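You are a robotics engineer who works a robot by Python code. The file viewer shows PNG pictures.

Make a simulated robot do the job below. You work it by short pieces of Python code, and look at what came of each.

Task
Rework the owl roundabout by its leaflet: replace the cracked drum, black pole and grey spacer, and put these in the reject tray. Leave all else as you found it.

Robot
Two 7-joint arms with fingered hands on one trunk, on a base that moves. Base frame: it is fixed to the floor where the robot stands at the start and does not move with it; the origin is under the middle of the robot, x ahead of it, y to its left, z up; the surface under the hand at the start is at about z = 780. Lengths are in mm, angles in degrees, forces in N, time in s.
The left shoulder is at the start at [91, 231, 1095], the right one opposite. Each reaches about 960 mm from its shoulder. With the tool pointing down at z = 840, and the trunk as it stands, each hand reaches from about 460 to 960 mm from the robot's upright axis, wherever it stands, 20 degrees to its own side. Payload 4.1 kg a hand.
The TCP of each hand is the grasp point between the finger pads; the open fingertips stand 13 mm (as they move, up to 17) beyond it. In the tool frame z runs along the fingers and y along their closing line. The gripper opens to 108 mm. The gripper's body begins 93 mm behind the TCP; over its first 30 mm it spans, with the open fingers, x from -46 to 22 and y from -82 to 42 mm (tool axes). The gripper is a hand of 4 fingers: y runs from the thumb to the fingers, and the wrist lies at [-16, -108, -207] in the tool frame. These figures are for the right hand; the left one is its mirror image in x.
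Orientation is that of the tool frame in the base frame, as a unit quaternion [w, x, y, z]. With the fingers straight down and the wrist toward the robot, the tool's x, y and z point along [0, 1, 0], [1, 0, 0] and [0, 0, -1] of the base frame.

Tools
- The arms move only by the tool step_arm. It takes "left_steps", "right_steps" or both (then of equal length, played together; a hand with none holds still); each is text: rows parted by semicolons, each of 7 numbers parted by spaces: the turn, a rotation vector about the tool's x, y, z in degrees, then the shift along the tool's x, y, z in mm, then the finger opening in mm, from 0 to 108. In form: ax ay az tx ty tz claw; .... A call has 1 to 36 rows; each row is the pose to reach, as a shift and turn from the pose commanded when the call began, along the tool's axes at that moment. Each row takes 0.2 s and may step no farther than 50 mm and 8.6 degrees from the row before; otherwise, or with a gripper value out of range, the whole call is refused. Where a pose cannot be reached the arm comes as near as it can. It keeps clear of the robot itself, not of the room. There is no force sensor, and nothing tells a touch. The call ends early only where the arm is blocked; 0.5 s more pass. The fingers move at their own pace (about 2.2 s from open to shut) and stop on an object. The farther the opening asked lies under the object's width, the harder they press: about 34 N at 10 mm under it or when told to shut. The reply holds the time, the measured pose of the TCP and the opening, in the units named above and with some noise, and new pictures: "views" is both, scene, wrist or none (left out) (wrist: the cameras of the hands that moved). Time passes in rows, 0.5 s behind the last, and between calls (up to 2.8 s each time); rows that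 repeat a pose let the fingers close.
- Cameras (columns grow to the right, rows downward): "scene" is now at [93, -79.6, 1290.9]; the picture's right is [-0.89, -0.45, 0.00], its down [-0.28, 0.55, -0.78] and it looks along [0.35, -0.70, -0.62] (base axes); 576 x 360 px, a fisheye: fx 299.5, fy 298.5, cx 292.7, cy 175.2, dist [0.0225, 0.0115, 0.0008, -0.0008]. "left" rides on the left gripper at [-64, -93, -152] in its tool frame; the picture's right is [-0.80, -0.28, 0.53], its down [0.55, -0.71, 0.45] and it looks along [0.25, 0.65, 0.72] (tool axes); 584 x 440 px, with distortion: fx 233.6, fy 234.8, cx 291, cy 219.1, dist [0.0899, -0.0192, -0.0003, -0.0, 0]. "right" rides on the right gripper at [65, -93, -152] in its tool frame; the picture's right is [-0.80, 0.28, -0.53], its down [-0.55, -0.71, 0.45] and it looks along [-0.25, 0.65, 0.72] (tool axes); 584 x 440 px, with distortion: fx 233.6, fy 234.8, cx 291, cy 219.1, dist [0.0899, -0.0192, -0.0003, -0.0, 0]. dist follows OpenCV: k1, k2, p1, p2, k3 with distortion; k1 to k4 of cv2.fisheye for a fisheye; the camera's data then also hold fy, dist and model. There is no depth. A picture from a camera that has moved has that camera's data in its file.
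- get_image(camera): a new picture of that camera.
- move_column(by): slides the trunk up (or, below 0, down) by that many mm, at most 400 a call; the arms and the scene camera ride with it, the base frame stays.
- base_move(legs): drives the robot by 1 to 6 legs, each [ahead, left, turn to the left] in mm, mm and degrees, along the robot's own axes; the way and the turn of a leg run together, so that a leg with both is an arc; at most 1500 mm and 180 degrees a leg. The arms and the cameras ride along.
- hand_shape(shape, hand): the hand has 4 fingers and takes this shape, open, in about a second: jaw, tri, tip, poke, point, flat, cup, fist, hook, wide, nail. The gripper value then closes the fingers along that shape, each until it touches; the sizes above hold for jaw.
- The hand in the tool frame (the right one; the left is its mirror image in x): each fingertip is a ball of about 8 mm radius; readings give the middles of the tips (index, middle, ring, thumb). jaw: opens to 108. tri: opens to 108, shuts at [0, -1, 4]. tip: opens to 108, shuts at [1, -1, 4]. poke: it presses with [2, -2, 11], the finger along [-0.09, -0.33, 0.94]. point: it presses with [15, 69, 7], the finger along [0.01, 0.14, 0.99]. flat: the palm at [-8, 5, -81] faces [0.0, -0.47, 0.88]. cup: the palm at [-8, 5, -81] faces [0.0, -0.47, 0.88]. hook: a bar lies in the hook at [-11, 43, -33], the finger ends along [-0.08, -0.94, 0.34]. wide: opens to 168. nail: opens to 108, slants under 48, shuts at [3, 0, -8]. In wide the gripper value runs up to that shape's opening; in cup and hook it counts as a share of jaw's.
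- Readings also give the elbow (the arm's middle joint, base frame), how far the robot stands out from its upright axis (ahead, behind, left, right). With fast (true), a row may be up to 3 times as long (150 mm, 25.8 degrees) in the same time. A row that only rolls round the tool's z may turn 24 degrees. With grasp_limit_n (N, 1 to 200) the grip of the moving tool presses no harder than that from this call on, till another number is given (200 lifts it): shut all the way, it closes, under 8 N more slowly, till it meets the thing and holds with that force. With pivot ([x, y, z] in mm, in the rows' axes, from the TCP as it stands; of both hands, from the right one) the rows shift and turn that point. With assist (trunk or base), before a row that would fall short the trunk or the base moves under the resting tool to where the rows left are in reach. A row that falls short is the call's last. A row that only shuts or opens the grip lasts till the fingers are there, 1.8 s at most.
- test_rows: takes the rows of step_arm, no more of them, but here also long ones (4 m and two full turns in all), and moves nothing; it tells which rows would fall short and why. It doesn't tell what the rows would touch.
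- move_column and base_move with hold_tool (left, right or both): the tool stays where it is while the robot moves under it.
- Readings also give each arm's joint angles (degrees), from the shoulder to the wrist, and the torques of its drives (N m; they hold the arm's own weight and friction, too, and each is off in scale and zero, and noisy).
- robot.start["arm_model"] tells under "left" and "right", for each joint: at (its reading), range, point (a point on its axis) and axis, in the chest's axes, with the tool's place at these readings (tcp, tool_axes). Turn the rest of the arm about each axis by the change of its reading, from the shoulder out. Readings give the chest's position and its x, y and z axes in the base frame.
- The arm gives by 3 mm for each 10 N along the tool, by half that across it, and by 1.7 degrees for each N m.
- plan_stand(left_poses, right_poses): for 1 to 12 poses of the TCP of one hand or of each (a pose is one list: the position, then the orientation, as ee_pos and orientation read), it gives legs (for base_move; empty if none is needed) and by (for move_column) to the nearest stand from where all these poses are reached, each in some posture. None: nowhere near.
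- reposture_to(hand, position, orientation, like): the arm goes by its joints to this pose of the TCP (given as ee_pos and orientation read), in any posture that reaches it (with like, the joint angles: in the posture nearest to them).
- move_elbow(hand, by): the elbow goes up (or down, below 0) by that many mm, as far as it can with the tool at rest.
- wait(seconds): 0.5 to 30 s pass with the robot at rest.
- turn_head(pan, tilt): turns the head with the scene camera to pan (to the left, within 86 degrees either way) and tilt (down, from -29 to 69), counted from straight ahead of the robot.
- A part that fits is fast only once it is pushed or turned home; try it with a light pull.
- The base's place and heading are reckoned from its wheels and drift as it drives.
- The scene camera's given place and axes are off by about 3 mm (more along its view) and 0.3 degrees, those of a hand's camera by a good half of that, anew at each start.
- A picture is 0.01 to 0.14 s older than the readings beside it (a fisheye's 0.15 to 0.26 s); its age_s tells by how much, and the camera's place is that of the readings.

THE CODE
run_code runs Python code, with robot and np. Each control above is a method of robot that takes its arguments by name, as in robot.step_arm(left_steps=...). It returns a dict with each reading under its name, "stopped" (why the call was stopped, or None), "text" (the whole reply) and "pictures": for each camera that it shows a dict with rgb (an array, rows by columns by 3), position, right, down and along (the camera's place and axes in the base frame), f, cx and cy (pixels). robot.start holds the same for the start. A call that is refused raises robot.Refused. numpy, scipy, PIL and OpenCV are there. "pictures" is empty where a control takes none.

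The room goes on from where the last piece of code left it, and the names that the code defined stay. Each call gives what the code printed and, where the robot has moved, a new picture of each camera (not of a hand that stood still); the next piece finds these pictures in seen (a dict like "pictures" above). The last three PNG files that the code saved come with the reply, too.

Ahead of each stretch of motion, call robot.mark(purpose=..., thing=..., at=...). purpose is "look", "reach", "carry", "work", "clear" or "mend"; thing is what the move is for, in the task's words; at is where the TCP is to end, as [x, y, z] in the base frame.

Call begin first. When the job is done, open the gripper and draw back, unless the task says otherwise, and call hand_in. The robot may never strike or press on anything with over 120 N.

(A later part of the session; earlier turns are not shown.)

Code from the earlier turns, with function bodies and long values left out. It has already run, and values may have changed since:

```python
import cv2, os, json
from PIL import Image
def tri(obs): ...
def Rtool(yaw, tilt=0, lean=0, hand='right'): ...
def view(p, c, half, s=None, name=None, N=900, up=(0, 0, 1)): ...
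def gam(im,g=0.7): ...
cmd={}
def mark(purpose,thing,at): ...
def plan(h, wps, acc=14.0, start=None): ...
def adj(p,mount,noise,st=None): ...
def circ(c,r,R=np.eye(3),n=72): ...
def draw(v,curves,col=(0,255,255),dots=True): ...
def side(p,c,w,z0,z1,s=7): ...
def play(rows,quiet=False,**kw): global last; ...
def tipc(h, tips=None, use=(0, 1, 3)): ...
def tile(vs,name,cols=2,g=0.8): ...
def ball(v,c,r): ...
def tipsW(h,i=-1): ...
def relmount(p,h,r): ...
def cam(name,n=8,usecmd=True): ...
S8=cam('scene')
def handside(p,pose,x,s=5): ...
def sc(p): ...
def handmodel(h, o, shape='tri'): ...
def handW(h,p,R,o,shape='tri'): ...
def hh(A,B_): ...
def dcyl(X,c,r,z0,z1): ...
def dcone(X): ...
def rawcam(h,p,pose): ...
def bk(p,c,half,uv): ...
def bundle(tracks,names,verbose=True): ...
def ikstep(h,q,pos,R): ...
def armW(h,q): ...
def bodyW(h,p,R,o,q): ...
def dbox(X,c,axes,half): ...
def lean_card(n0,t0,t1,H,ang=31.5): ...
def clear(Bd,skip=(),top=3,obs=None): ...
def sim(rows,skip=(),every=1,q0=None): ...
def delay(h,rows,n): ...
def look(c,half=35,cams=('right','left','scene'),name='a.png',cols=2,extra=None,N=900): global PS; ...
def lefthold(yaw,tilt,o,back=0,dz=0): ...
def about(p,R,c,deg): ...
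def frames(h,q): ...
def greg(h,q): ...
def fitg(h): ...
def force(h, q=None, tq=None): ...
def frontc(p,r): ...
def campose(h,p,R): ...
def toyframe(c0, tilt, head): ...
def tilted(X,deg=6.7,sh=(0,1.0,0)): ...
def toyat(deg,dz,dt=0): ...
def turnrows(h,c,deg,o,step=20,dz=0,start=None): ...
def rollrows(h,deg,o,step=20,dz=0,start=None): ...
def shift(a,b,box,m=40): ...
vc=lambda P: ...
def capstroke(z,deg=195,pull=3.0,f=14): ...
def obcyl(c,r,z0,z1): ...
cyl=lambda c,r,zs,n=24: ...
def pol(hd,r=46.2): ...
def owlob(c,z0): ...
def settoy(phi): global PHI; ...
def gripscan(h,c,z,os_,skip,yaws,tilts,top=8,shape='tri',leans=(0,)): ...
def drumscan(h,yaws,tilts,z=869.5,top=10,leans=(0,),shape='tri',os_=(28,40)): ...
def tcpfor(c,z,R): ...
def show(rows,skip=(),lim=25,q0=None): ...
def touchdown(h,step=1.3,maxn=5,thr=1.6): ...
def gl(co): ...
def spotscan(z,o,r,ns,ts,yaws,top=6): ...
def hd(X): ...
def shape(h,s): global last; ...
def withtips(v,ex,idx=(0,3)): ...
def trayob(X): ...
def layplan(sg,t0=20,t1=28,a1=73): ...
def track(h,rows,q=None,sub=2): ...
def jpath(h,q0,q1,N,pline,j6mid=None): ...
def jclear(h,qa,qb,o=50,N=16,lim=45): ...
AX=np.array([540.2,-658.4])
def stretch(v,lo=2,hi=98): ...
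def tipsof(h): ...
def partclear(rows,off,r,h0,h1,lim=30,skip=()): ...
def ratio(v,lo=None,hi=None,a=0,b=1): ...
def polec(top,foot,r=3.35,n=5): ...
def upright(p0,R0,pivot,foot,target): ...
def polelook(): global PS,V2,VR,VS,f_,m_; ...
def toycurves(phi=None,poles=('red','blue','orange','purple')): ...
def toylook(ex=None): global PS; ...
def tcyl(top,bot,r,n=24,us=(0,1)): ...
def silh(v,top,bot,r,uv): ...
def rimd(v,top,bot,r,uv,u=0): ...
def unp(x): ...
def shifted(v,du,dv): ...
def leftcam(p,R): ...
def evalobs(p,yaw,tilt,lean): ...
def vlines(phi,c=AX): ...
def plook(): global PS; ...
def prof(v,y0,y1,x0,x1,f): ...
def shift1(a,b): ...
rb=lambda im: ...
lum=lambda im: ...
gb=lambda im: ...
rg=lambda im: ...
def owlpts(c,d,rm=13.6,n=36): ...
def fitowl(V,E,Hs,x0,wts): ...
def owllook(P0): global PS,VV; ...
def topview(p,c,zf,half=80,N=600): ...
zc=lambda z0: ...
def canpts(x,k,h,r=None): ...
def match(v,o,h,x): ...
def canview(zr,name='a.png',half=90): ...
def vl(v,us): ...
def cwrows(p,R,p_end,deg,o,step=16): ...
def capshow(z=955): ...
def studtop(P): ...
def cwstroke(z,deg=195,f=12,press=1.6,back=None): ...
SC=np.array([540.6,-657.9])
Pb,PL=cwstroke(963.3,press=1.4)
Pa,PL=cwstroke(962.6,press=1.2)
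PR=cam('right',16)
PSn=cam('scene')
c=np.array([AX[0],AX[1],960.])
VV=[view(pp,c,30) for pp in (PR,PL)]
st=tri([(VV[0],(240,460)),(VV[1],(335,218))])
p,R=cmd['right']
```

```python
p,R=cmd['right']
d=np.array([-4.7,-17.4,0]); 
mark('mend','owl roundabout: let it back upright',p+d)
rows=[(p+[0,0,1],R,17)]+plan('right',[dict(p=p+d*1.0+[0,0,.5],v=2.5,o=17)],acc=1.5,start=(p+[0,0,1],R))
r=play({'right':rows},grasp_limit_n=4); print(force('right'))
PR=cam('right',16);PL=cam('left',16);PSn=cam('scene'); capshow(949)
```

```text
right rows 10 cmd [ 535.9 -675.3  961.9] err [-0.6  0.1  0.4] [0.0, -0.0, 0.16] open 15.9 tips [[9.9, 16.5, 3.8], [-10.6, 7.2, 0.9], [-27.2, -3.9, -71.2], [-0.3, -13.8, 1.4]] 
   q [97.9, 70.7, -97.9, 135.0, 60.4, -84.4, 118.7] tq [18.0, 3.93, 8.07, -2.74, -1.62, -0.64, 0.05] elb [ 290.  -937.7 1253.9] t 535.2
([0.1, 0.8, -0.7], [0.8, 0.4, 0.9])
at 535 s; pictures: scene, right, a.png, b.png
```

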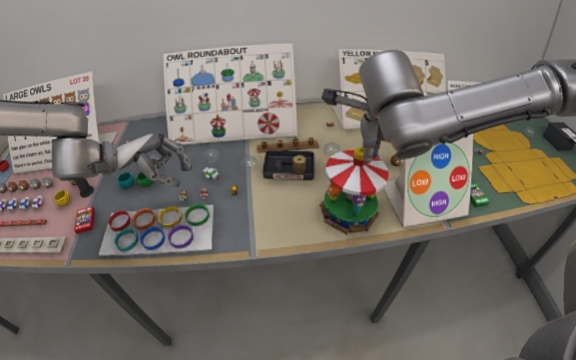

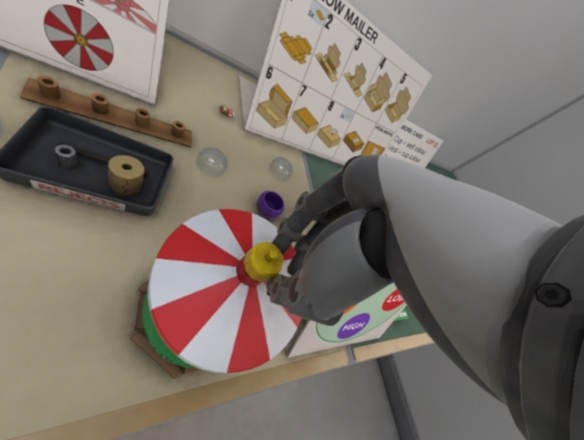

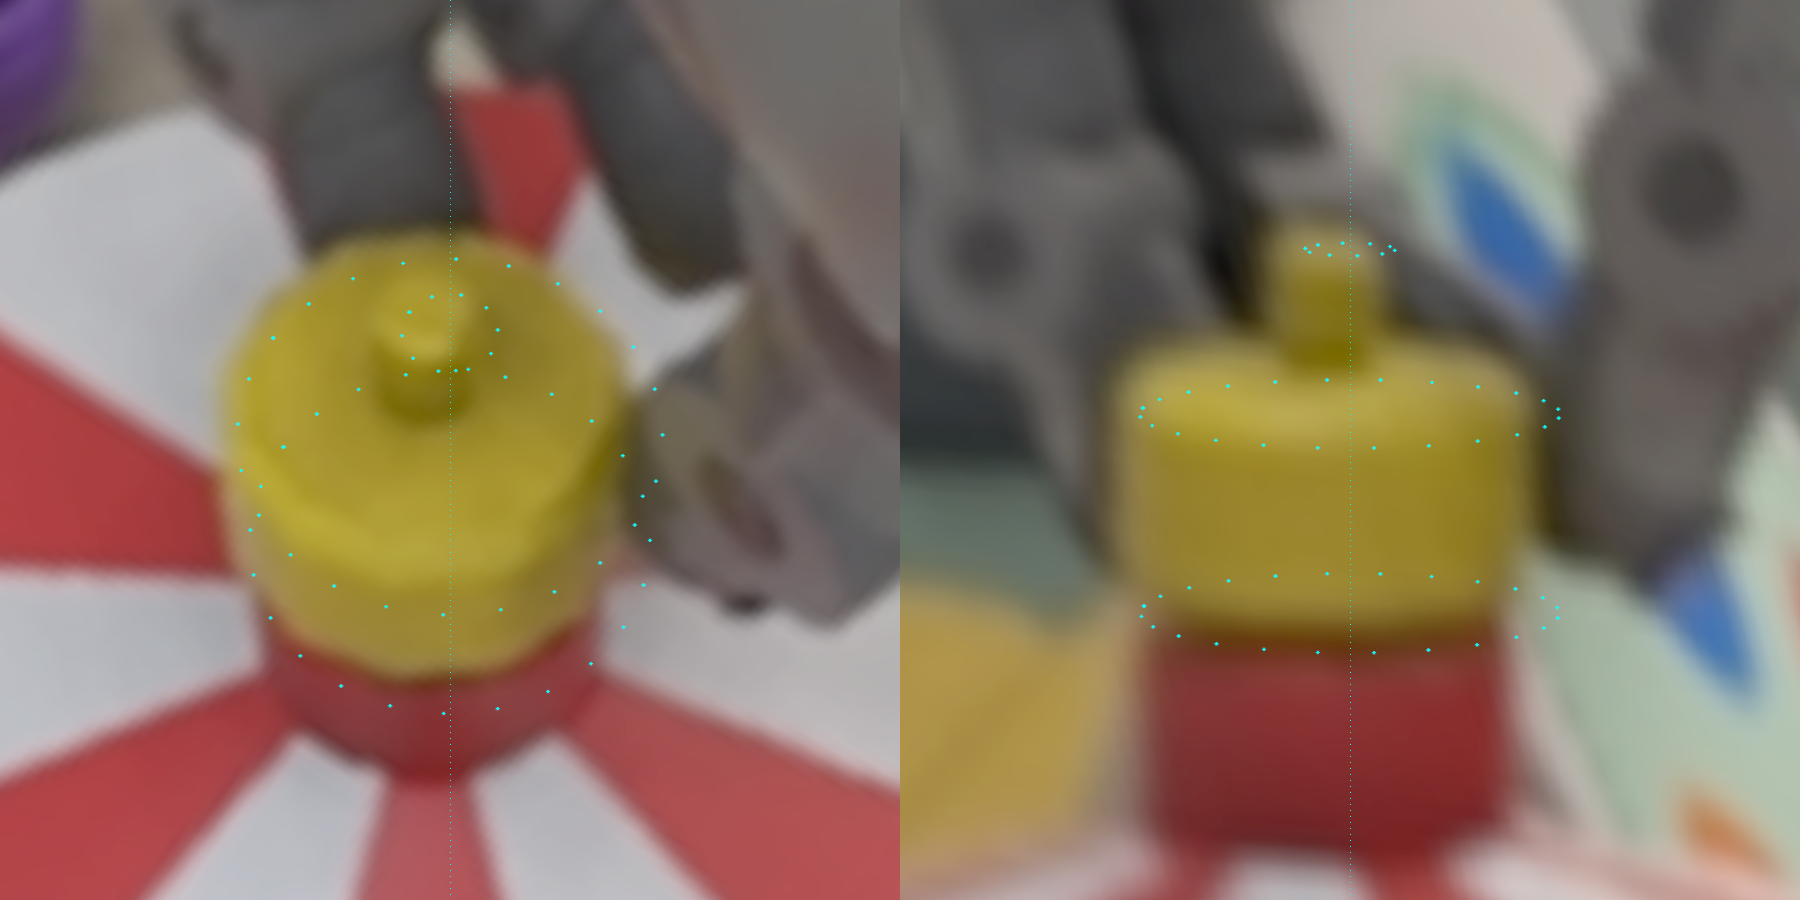

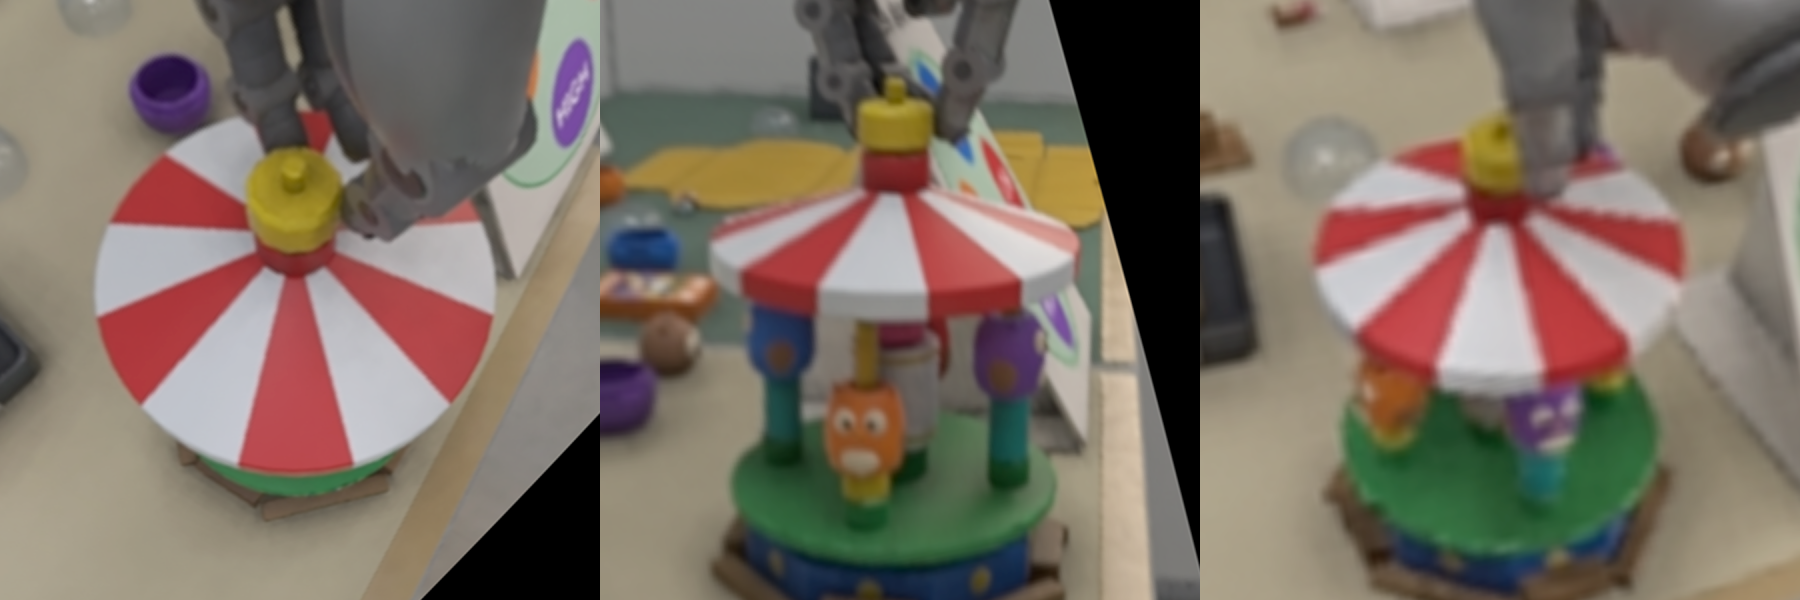

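```python
PLnow=PL; PRnow=PR; PSnow=PSn
pics=[(k,v) for k,v in list(globals().items()) if isinstance(v,dict) and 'rgb' in v and v['rgb'].shape[:2]==(440,584) and 'position' in v]
ims=[];names=[]
for k,v in pics:
    try:
        w=view(v,(AX[0],AX[1],955),30,N=300)
    except Exception as e: continue
    im=w['rgb'].astype(int); yel=((im[...,0]>90)&(im[...,1]>70)&(im[...,2]<0.5*im[...,1])).mean()
    if yel>0.04:
        im=np.ascontiguousarray(w['rgb']); cv2.putText(im,k+' %d'%np.degrees(np.arcsin(-w['along'][2])),(3,18),0,.6,(255,255,255),2); ims.append(im); names.append(k)
print(names)
tile(ims,'a.png',6)
```

```text
['P', 'R3', 'R4', 'R5', 'R6', 'R7', 'R8', 'L9', 'R9', 'L10', 'R10', 'L11', 'R11', 'L12', 'R12', 'L13', 'R13', 'L14', 'R14', 'L15', 'R15', 'L16', 'R16', 'Lb', 'Pa', 'Pb', 'Lc', 'W0', 'PL', 'PR', 'PL1', 'PL2', 'PL3', 'PL4', 'PR4', 'PL5', 'PR5', 'PL6', 'PR6', 'PL7', 'PL8', 'PR8', 'PL9', 'PL10', 'PL11', 'PL12', 'PL13', 'PR13', 'Ln', 'PLn', 'PLnow', 'PRnow']
at 535 s; pictures: a.png
```

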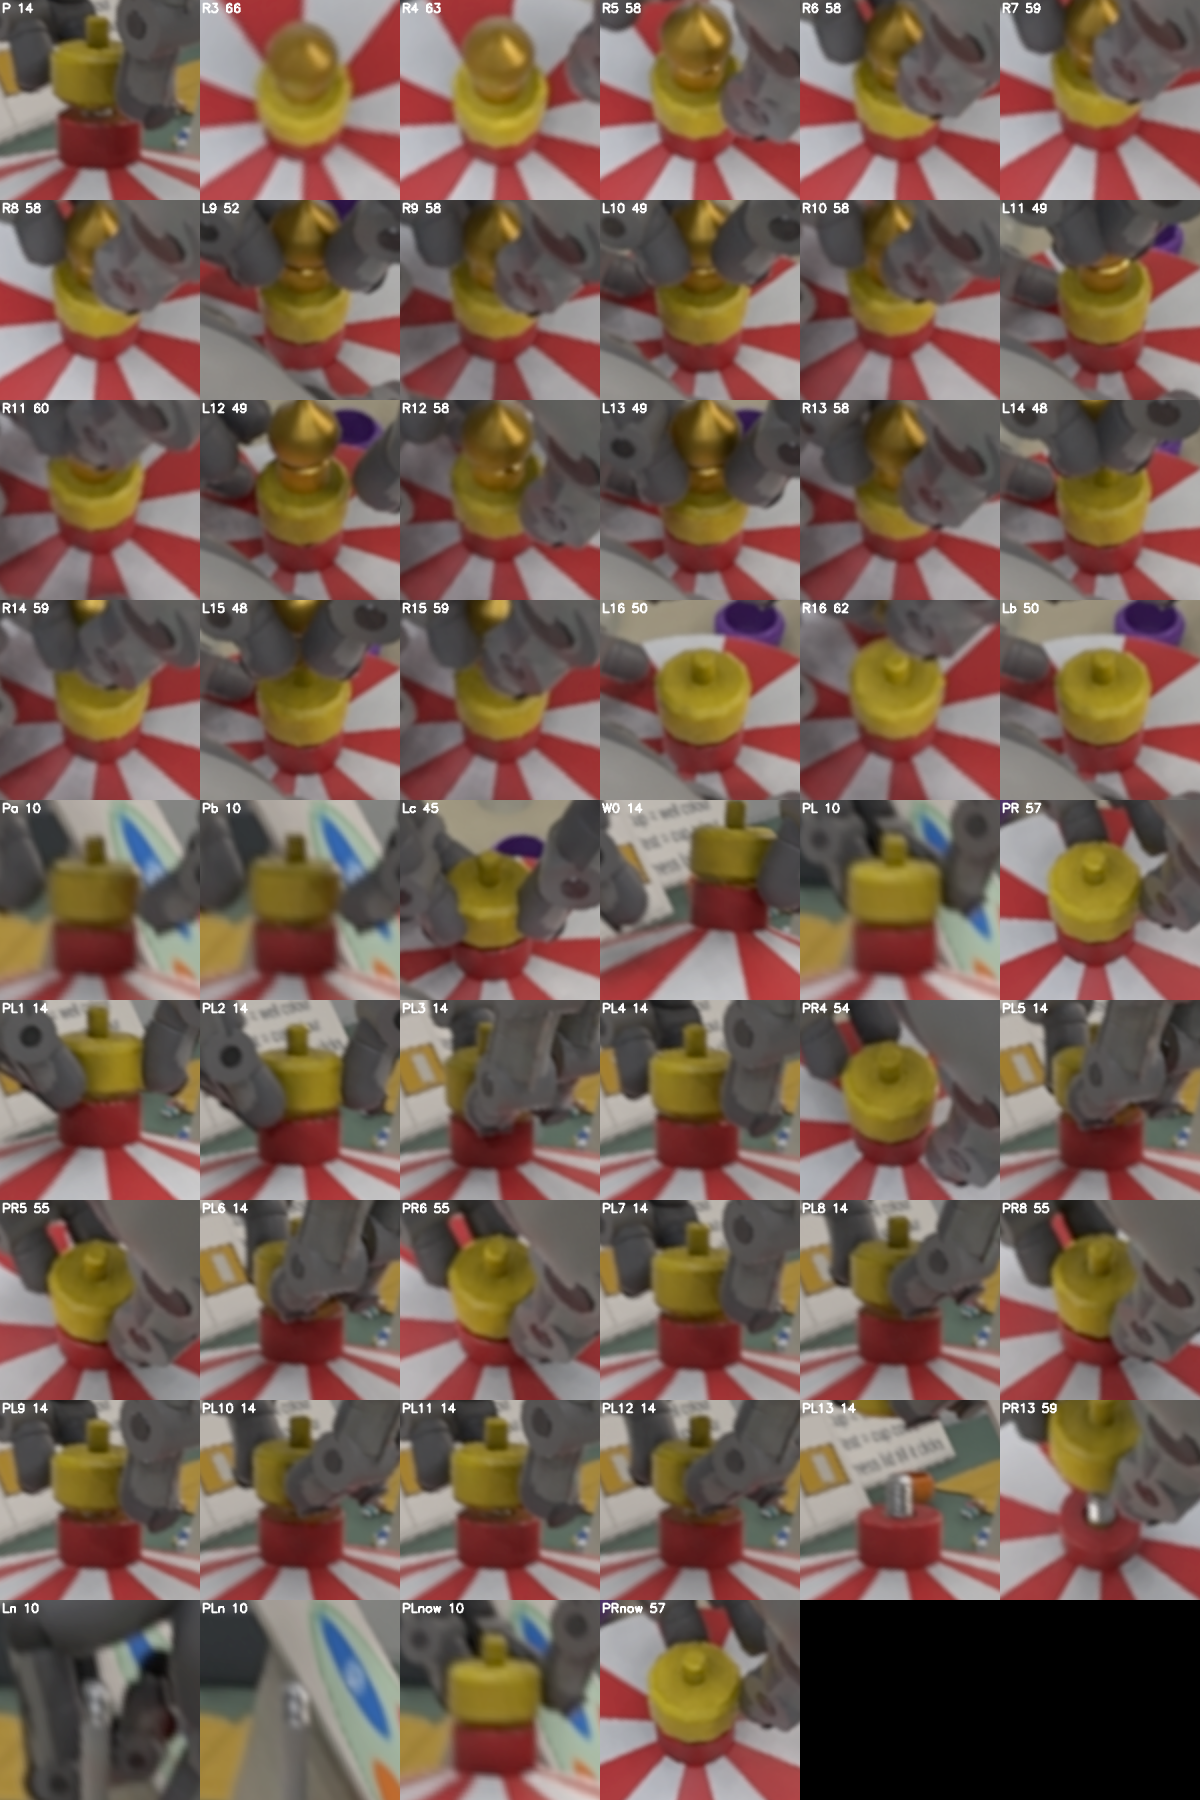

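```python
ims=[]
for k in ['PL2','PL4','PL7','PL11','Pa','PLnow']:
    v=globals()[k]; w=view(v,(AX[0],AX[1],955),26,N=780)
    im=np.ascontiguousarray(gam(w['rgb'],.75)); cv2.putText(im,k+' %.1f'%np.degrees(np.arcsin(-w['along'][2])),(3,25),0,.9,(255,255,255),2)
    for y in range(0,780,30): cv2.line(im,(0,y),(20 if y%150 else 50,y),(0,255,255),1)
    ims.append(im)
Image.fromarray(np.vstack([np.hstack(ims[:3])[:, :],np.hstack(ims[3:])])).resize((1800,1200)).save('a.png')
ims=[]
for k in ['R16','PR4','PRnow']:
    v=globals()[k]; w=view(v,(AX[0],AX[1],950),30,N=600)
    im=np.ascontiguousarray(gam(w['rgb'],.75)); cv2.putText(im,k+' %.1f'%np.degrees(np.arcsin(-w['along'][2])),(3,25),0,.9,(255,255,255),2); ims.append(im)
tile(ims,'b.png',3,g=1)
```

```text
at 535 s; pictures: a.png, b.png
```

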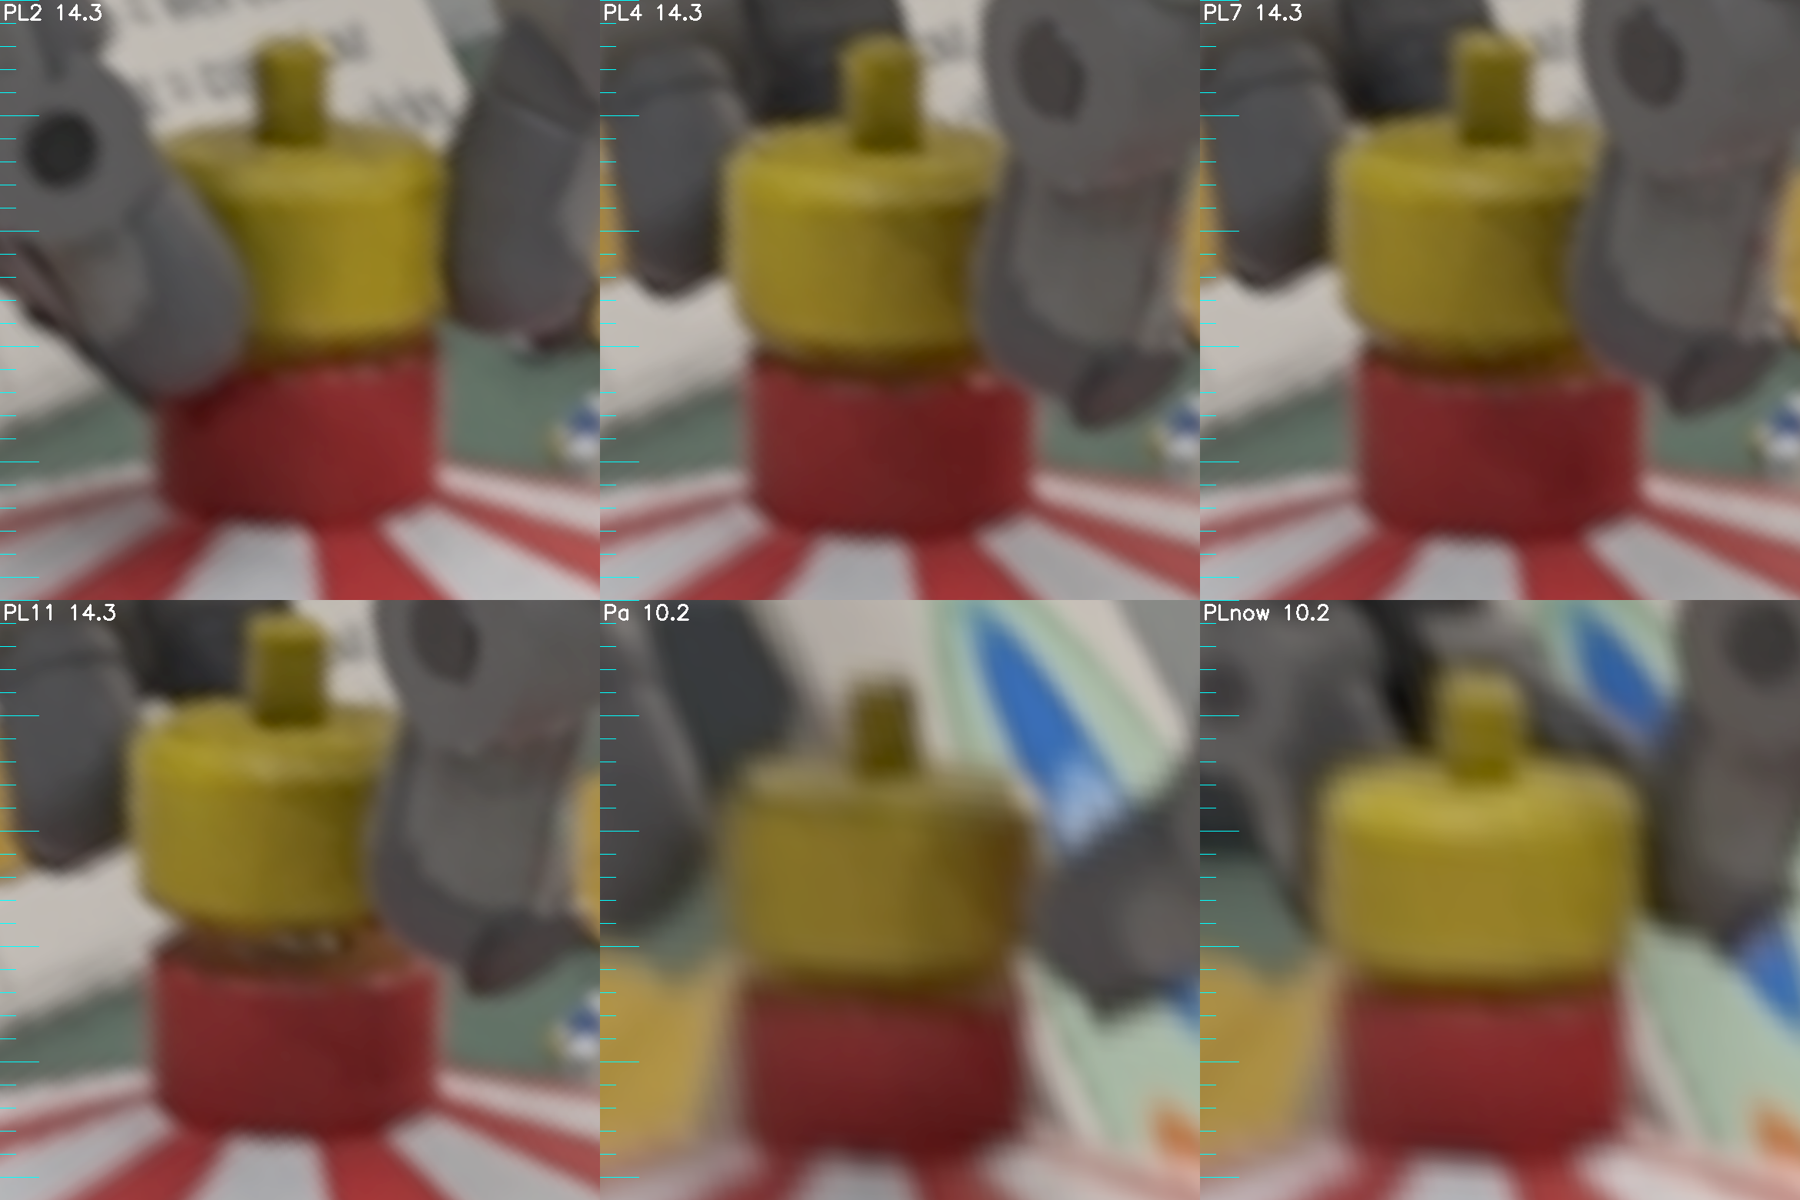

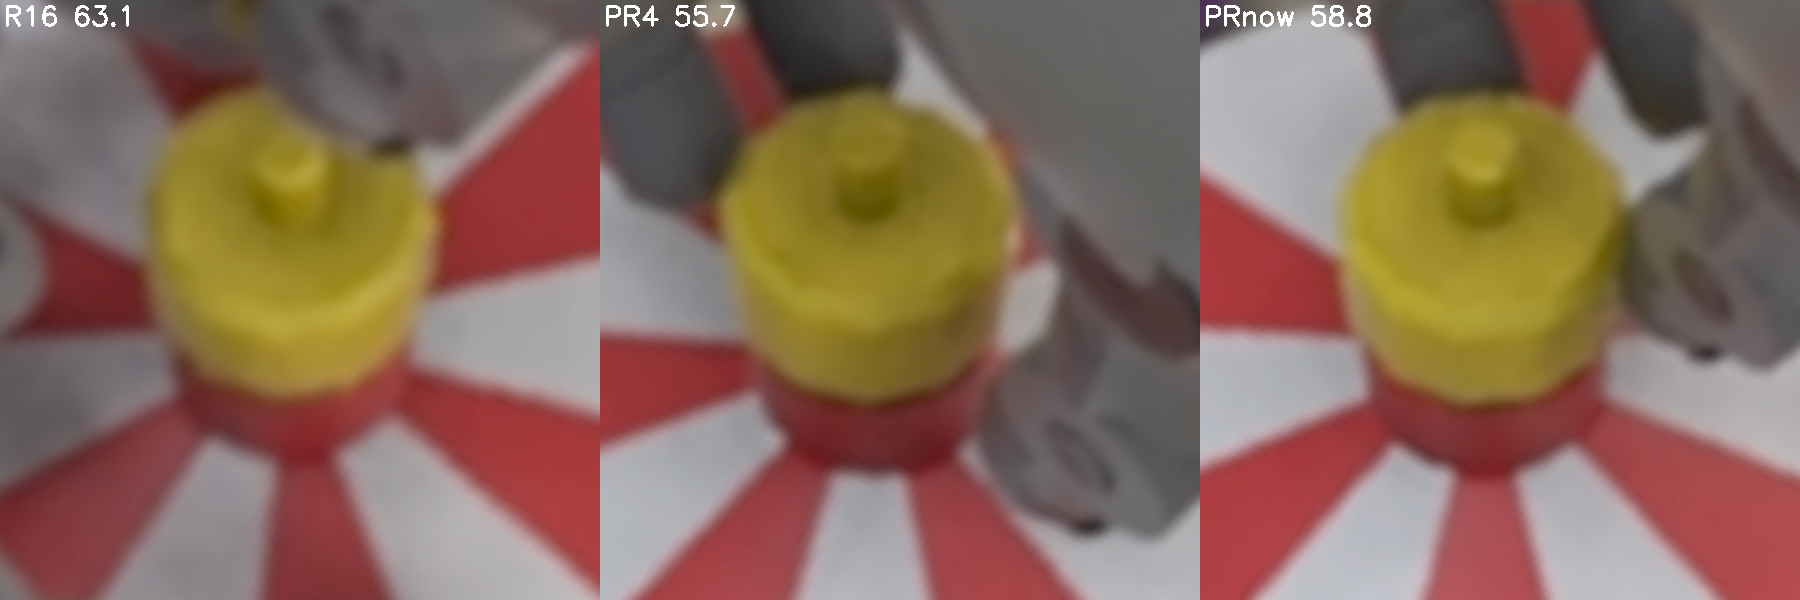

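```python
p,R=cmd['right']
pc=np.array([540.0,-657.8,962.3])
mark('reach','yellow cap, to try that it is tight',pc)
rows=[(p,R,40)]+plan('right',[dict(p=pc,R=Rtool(12),v=25,o=40)],acc=10)
show({'right':rows},lim=20,skip=('axle',))
r=play({'right':rows})
PR0=cam('right',16);PL0=cam('left',16);PS0=cam('scene'); print(studtop(PL0))
PR,PL,PSn=PR0,PL0,PS0; capshow(949.5)
```

```text
rows 13 arm-arm (317.2, 'index', 'camera', 0)
  right [] q [ 95.   78.8 -98.  133.9  55.8 -55.   77.8] elb [ 253.8 -975.7 1245.1]
right rows 13 cmd [ 540.  -657.8  962.3] err [ 1.2 -0.1 -0.4] [0.16, 0.03, -0.16] open 40.5 tips [[9.5, 28.3, 4.0], [-9.4, 26.9, 4.2], [-27.5, -7.8, -59.8], [-1.5, -28.0, 3.0]] 
   q [94.5, 79.0, -97.7, 134.0, 55.4, -55.0, 77.7] tq [15.91, 4.12, 8.41, -2.27, -1.53, 0.02, 0.04] elb [ 251.2 -976.4 1244.2] t 539.0
973.8292037406111
at 539 s; pictures: scene, right, a.png, b.png
```

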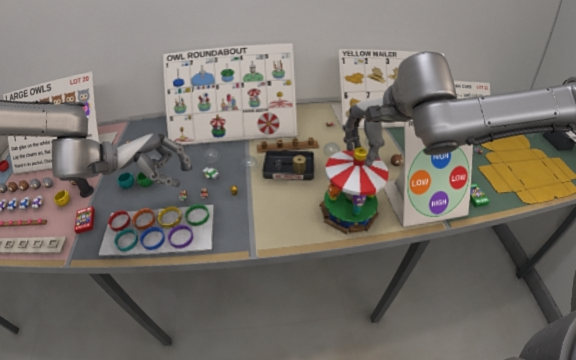

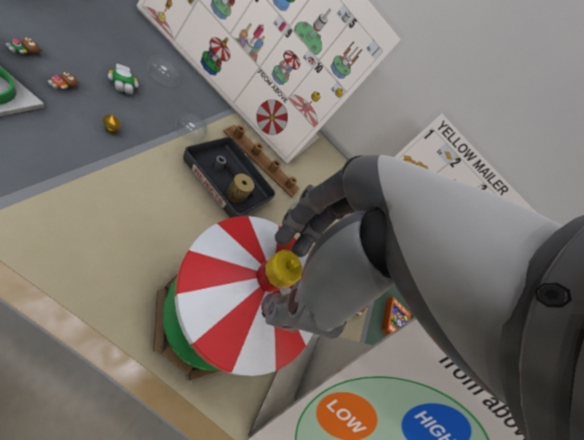

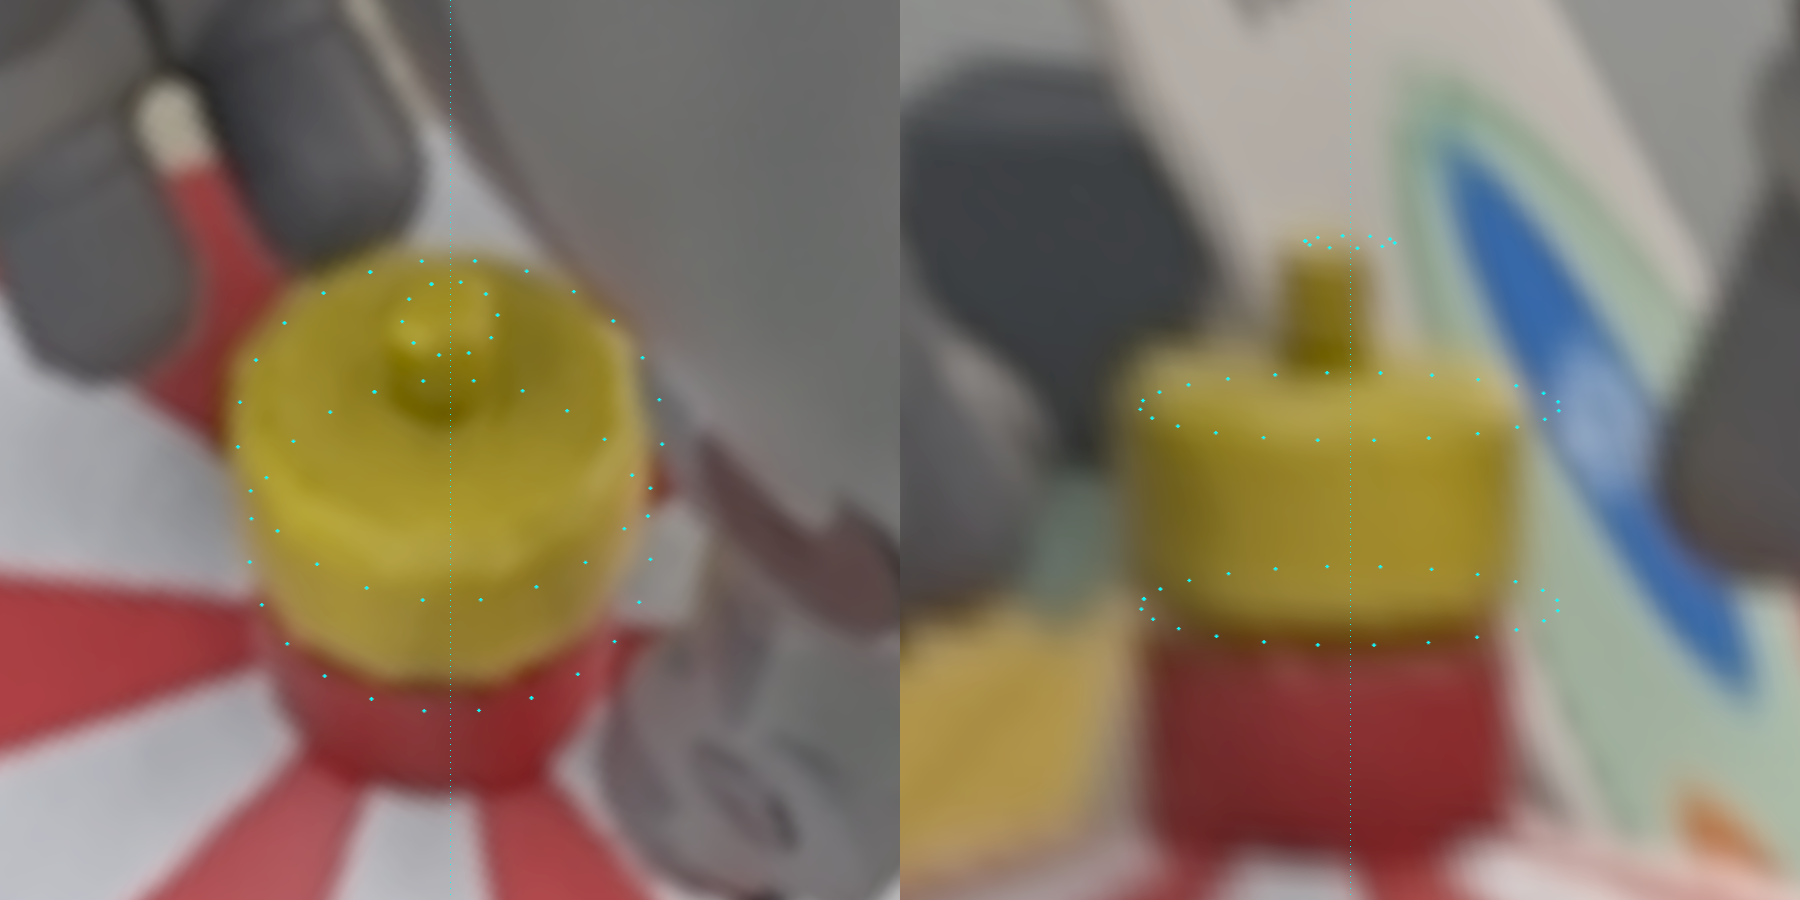

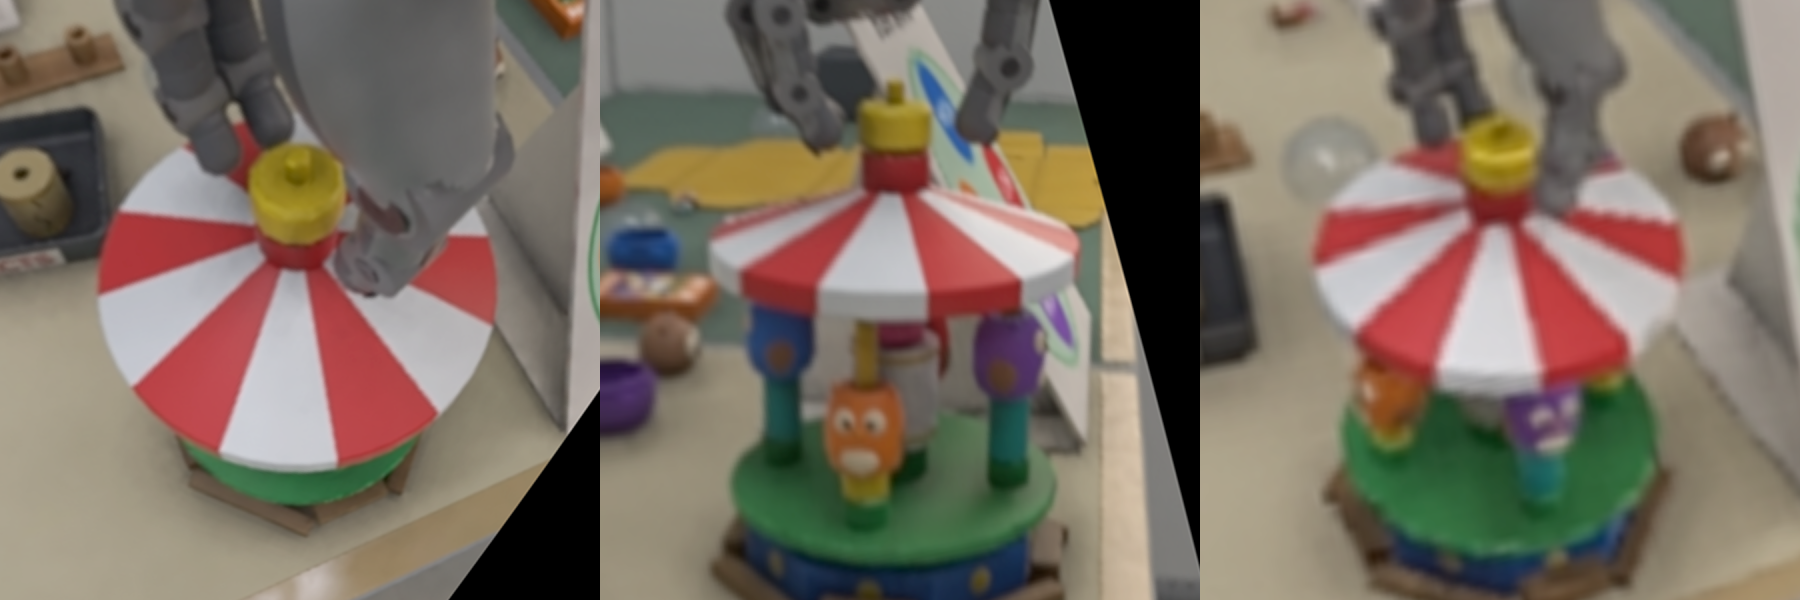

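```python
mark('work','yellow cap: turn it home',pc)
p,R=cmd['right']
r=play({'right':[(p,R,0)]},grasp_limit_n=18); tq0=np.array(r['right_joint torques'])
PR1=cam('right',16);PL1_=cam('left',16)
r=play({'right':cwrows(p,R,p+[0,0,-.3],-20,0,step=6)}); print(np.array(r['right_joint torques'])-tq0,force('right'))
PR=cam('right',16);PL=cam('left',16);PSn=cam('scene'); print(studtop(PL))
def captop(P,z=950.5):
    im=topview(P,SC,lambda r:z+0*r,half=26,N=600); return im
tile([captop(P) for P in (PR0,PR1,PR)]+[captop(P,962.5) for P in (PR0,PR1,PR)],'a.png',3)
tile([view(pp,(AX[0],AX[1],880),120) for pp in (PL1_,PL)],'b.png',2)
```

```text
right rows 1 cmd [ 540.  -657.8  962.3] err [ 1.3 -0.  -0.7] [0.25, -0.03, -0.16] open 19.0 tips [[10.3, 15.4, 5.3], [-10.1, 17.5, 3.5], [-26.9, -7.6, -64.5], [0.0, -17.1, 3.5]] 
   q [94.5, 79.1, -97.7, 134.1, 55.3, -55.0, 77.8] tq [15.98, 4.01, 8.33, -2.02, -1.33, -0.12, 0.06] elb [ 251.2 -976.4 1244.2] t 540.7
right rows 5 cmd [ 540.  -657.8  962. ] err [0.7 2.4 1.3] [0.08, 0.08, 0.05] open 18.1 tips [[10.7, 14.7, 4.2], [-10.1, 17.5, 3.5], [-26.9, -4.7, -71.2], [0.0, -17.1, 3.5]] 
   q [96.1, 74.2, -97.9, 135.4, 54.3, -70.4, 99.4] tq [16.63, 5.74, 7.1, -3.81, -1.49, -1.31, 0.01] elb [ 274.4 -955.  1251. ] t 542.2
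[ 0.6  1.7 -1.2 -1.8 -0.2 -1.2 -0. ] ([-0.9, 4.6, 0.4], [0.9, 0.3, 0.9])
973.998126179923
at 542 s; pictures: scene, right, a.png, b.png
```

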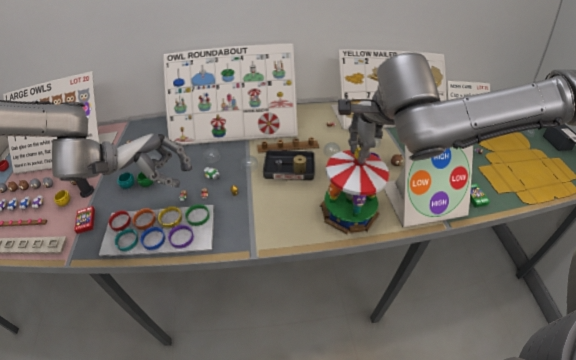

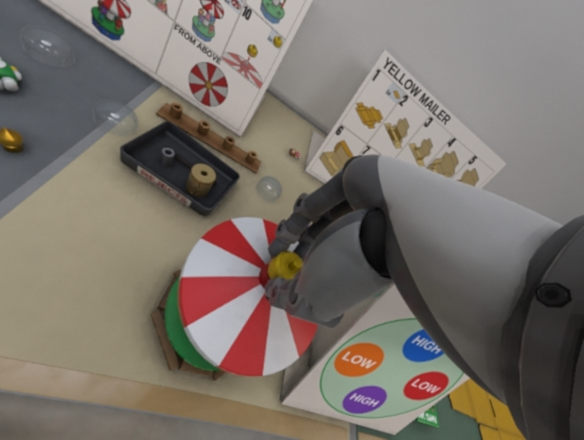

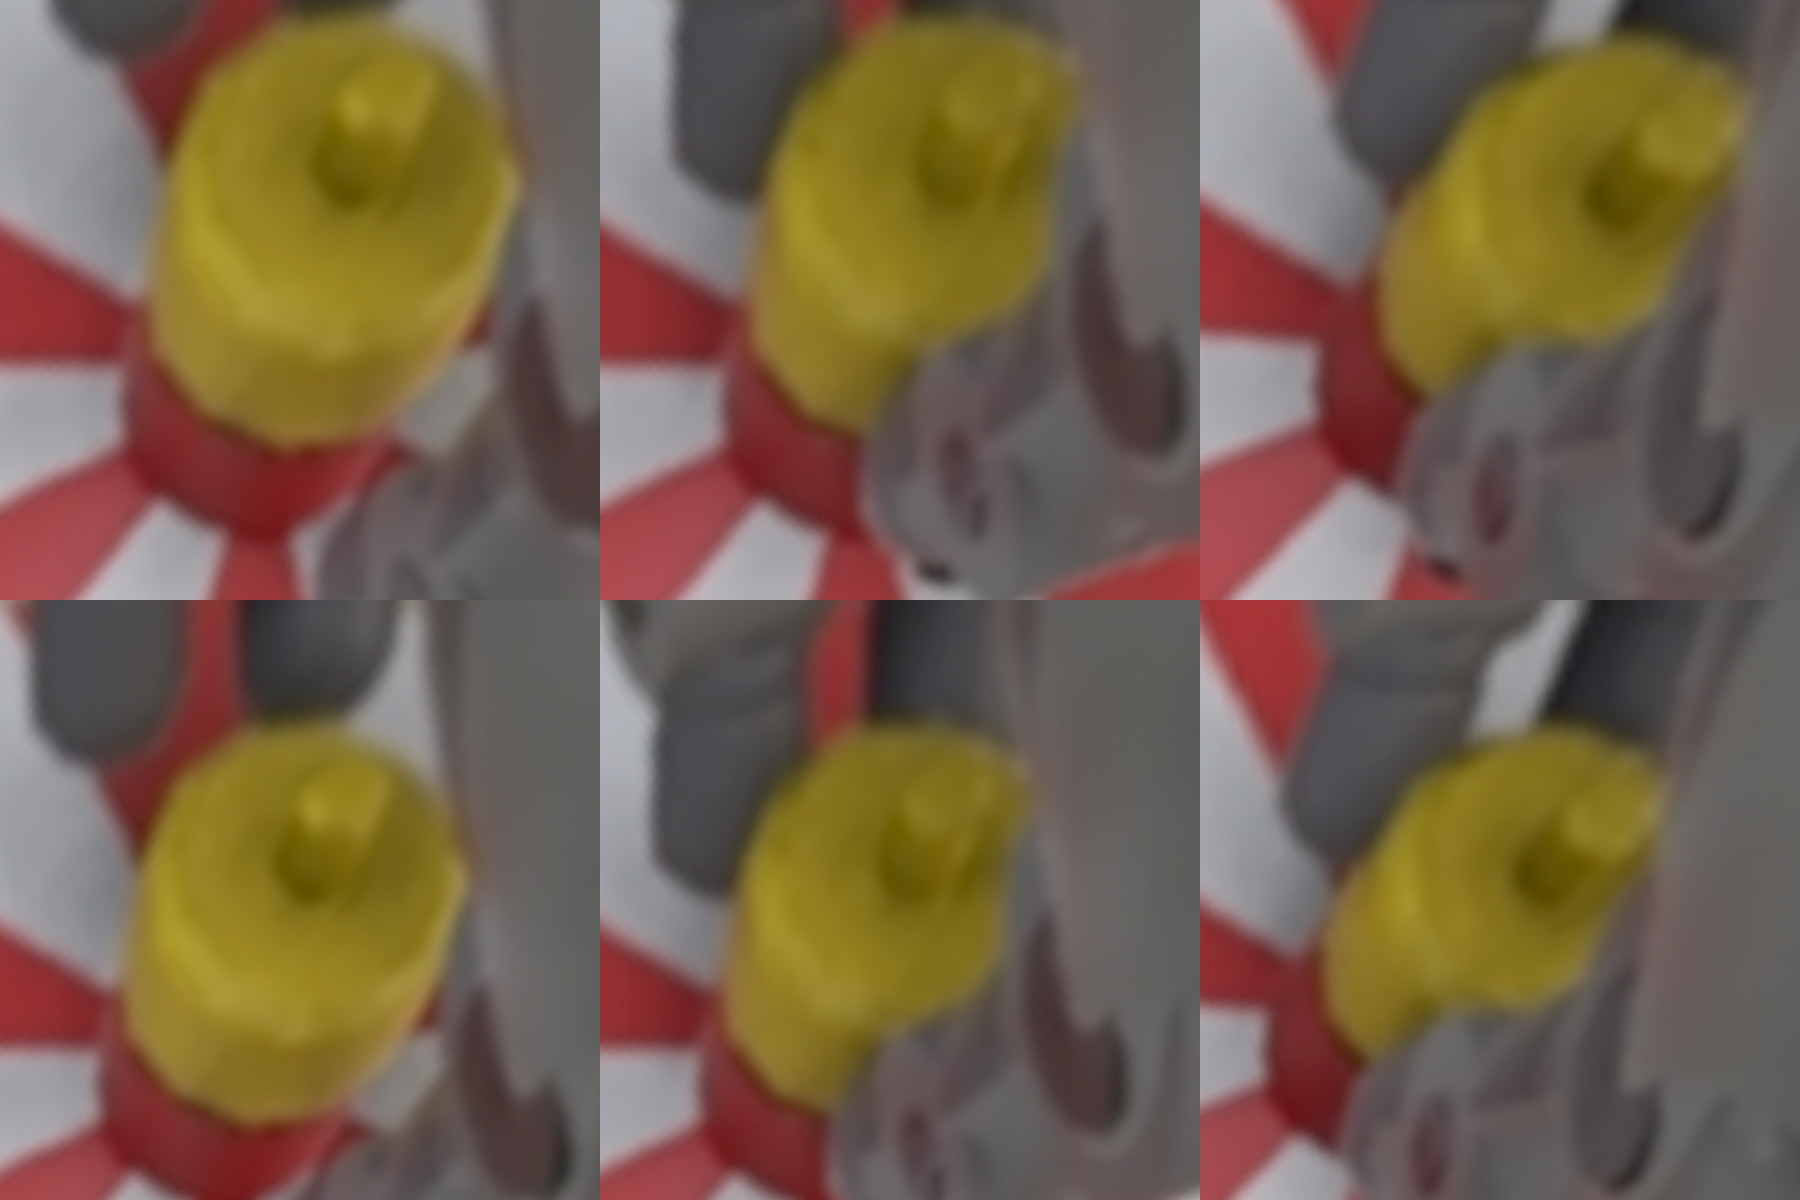

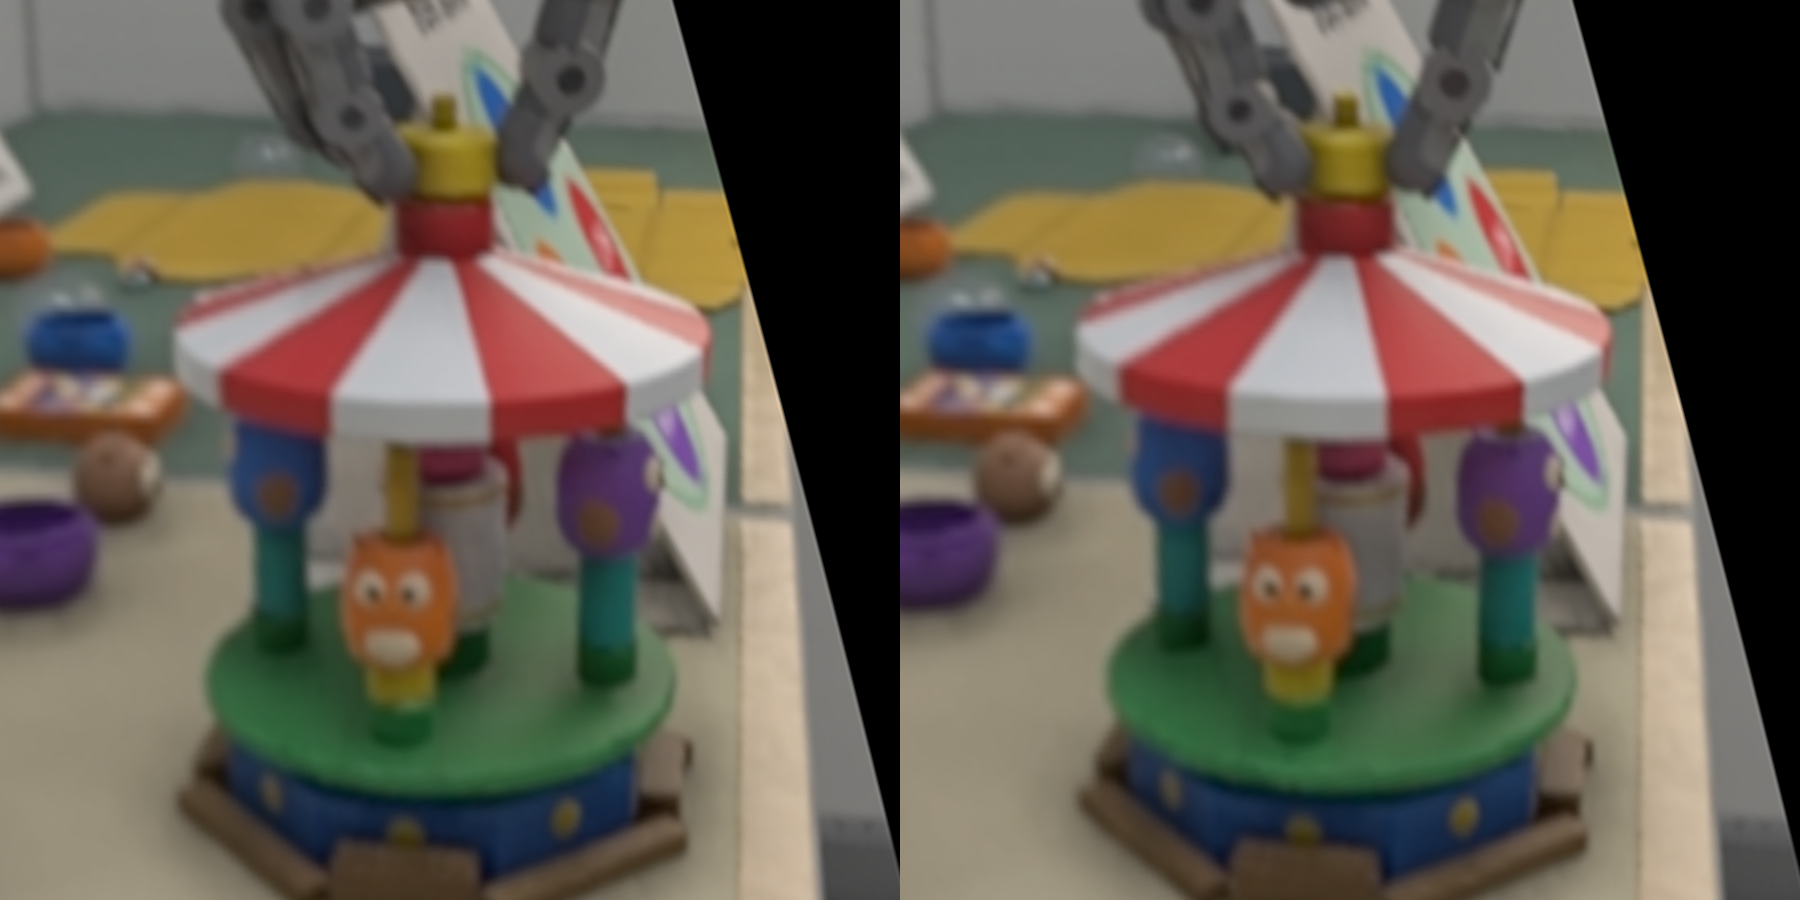

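```python
def handview(P,half=24):
    pp,Rr=P['tcp']; return view(P,pp+[0,0,-5],half,N=900)
A0,A1,A2=[handview(P) for P in (PR0,PR1,PR)]
def enh(v):
    im=v['rgb'].astype(float); g=im[...,1]*0.6+im[...,0]*.4
    lo,hi=np.percentile(g[300:700,250:550],[3,99]); g=np.clip((g-lo)/(hi-lo),0,1)*255
    return np.dstack([g,g,g]).astype(np.uint8)
tile([A1['rgb'],A2['rgb'],enh(A1),enh(A2)],'a.png',2,g=.9)
```

```text
at 542 s; pictures: a.png
```

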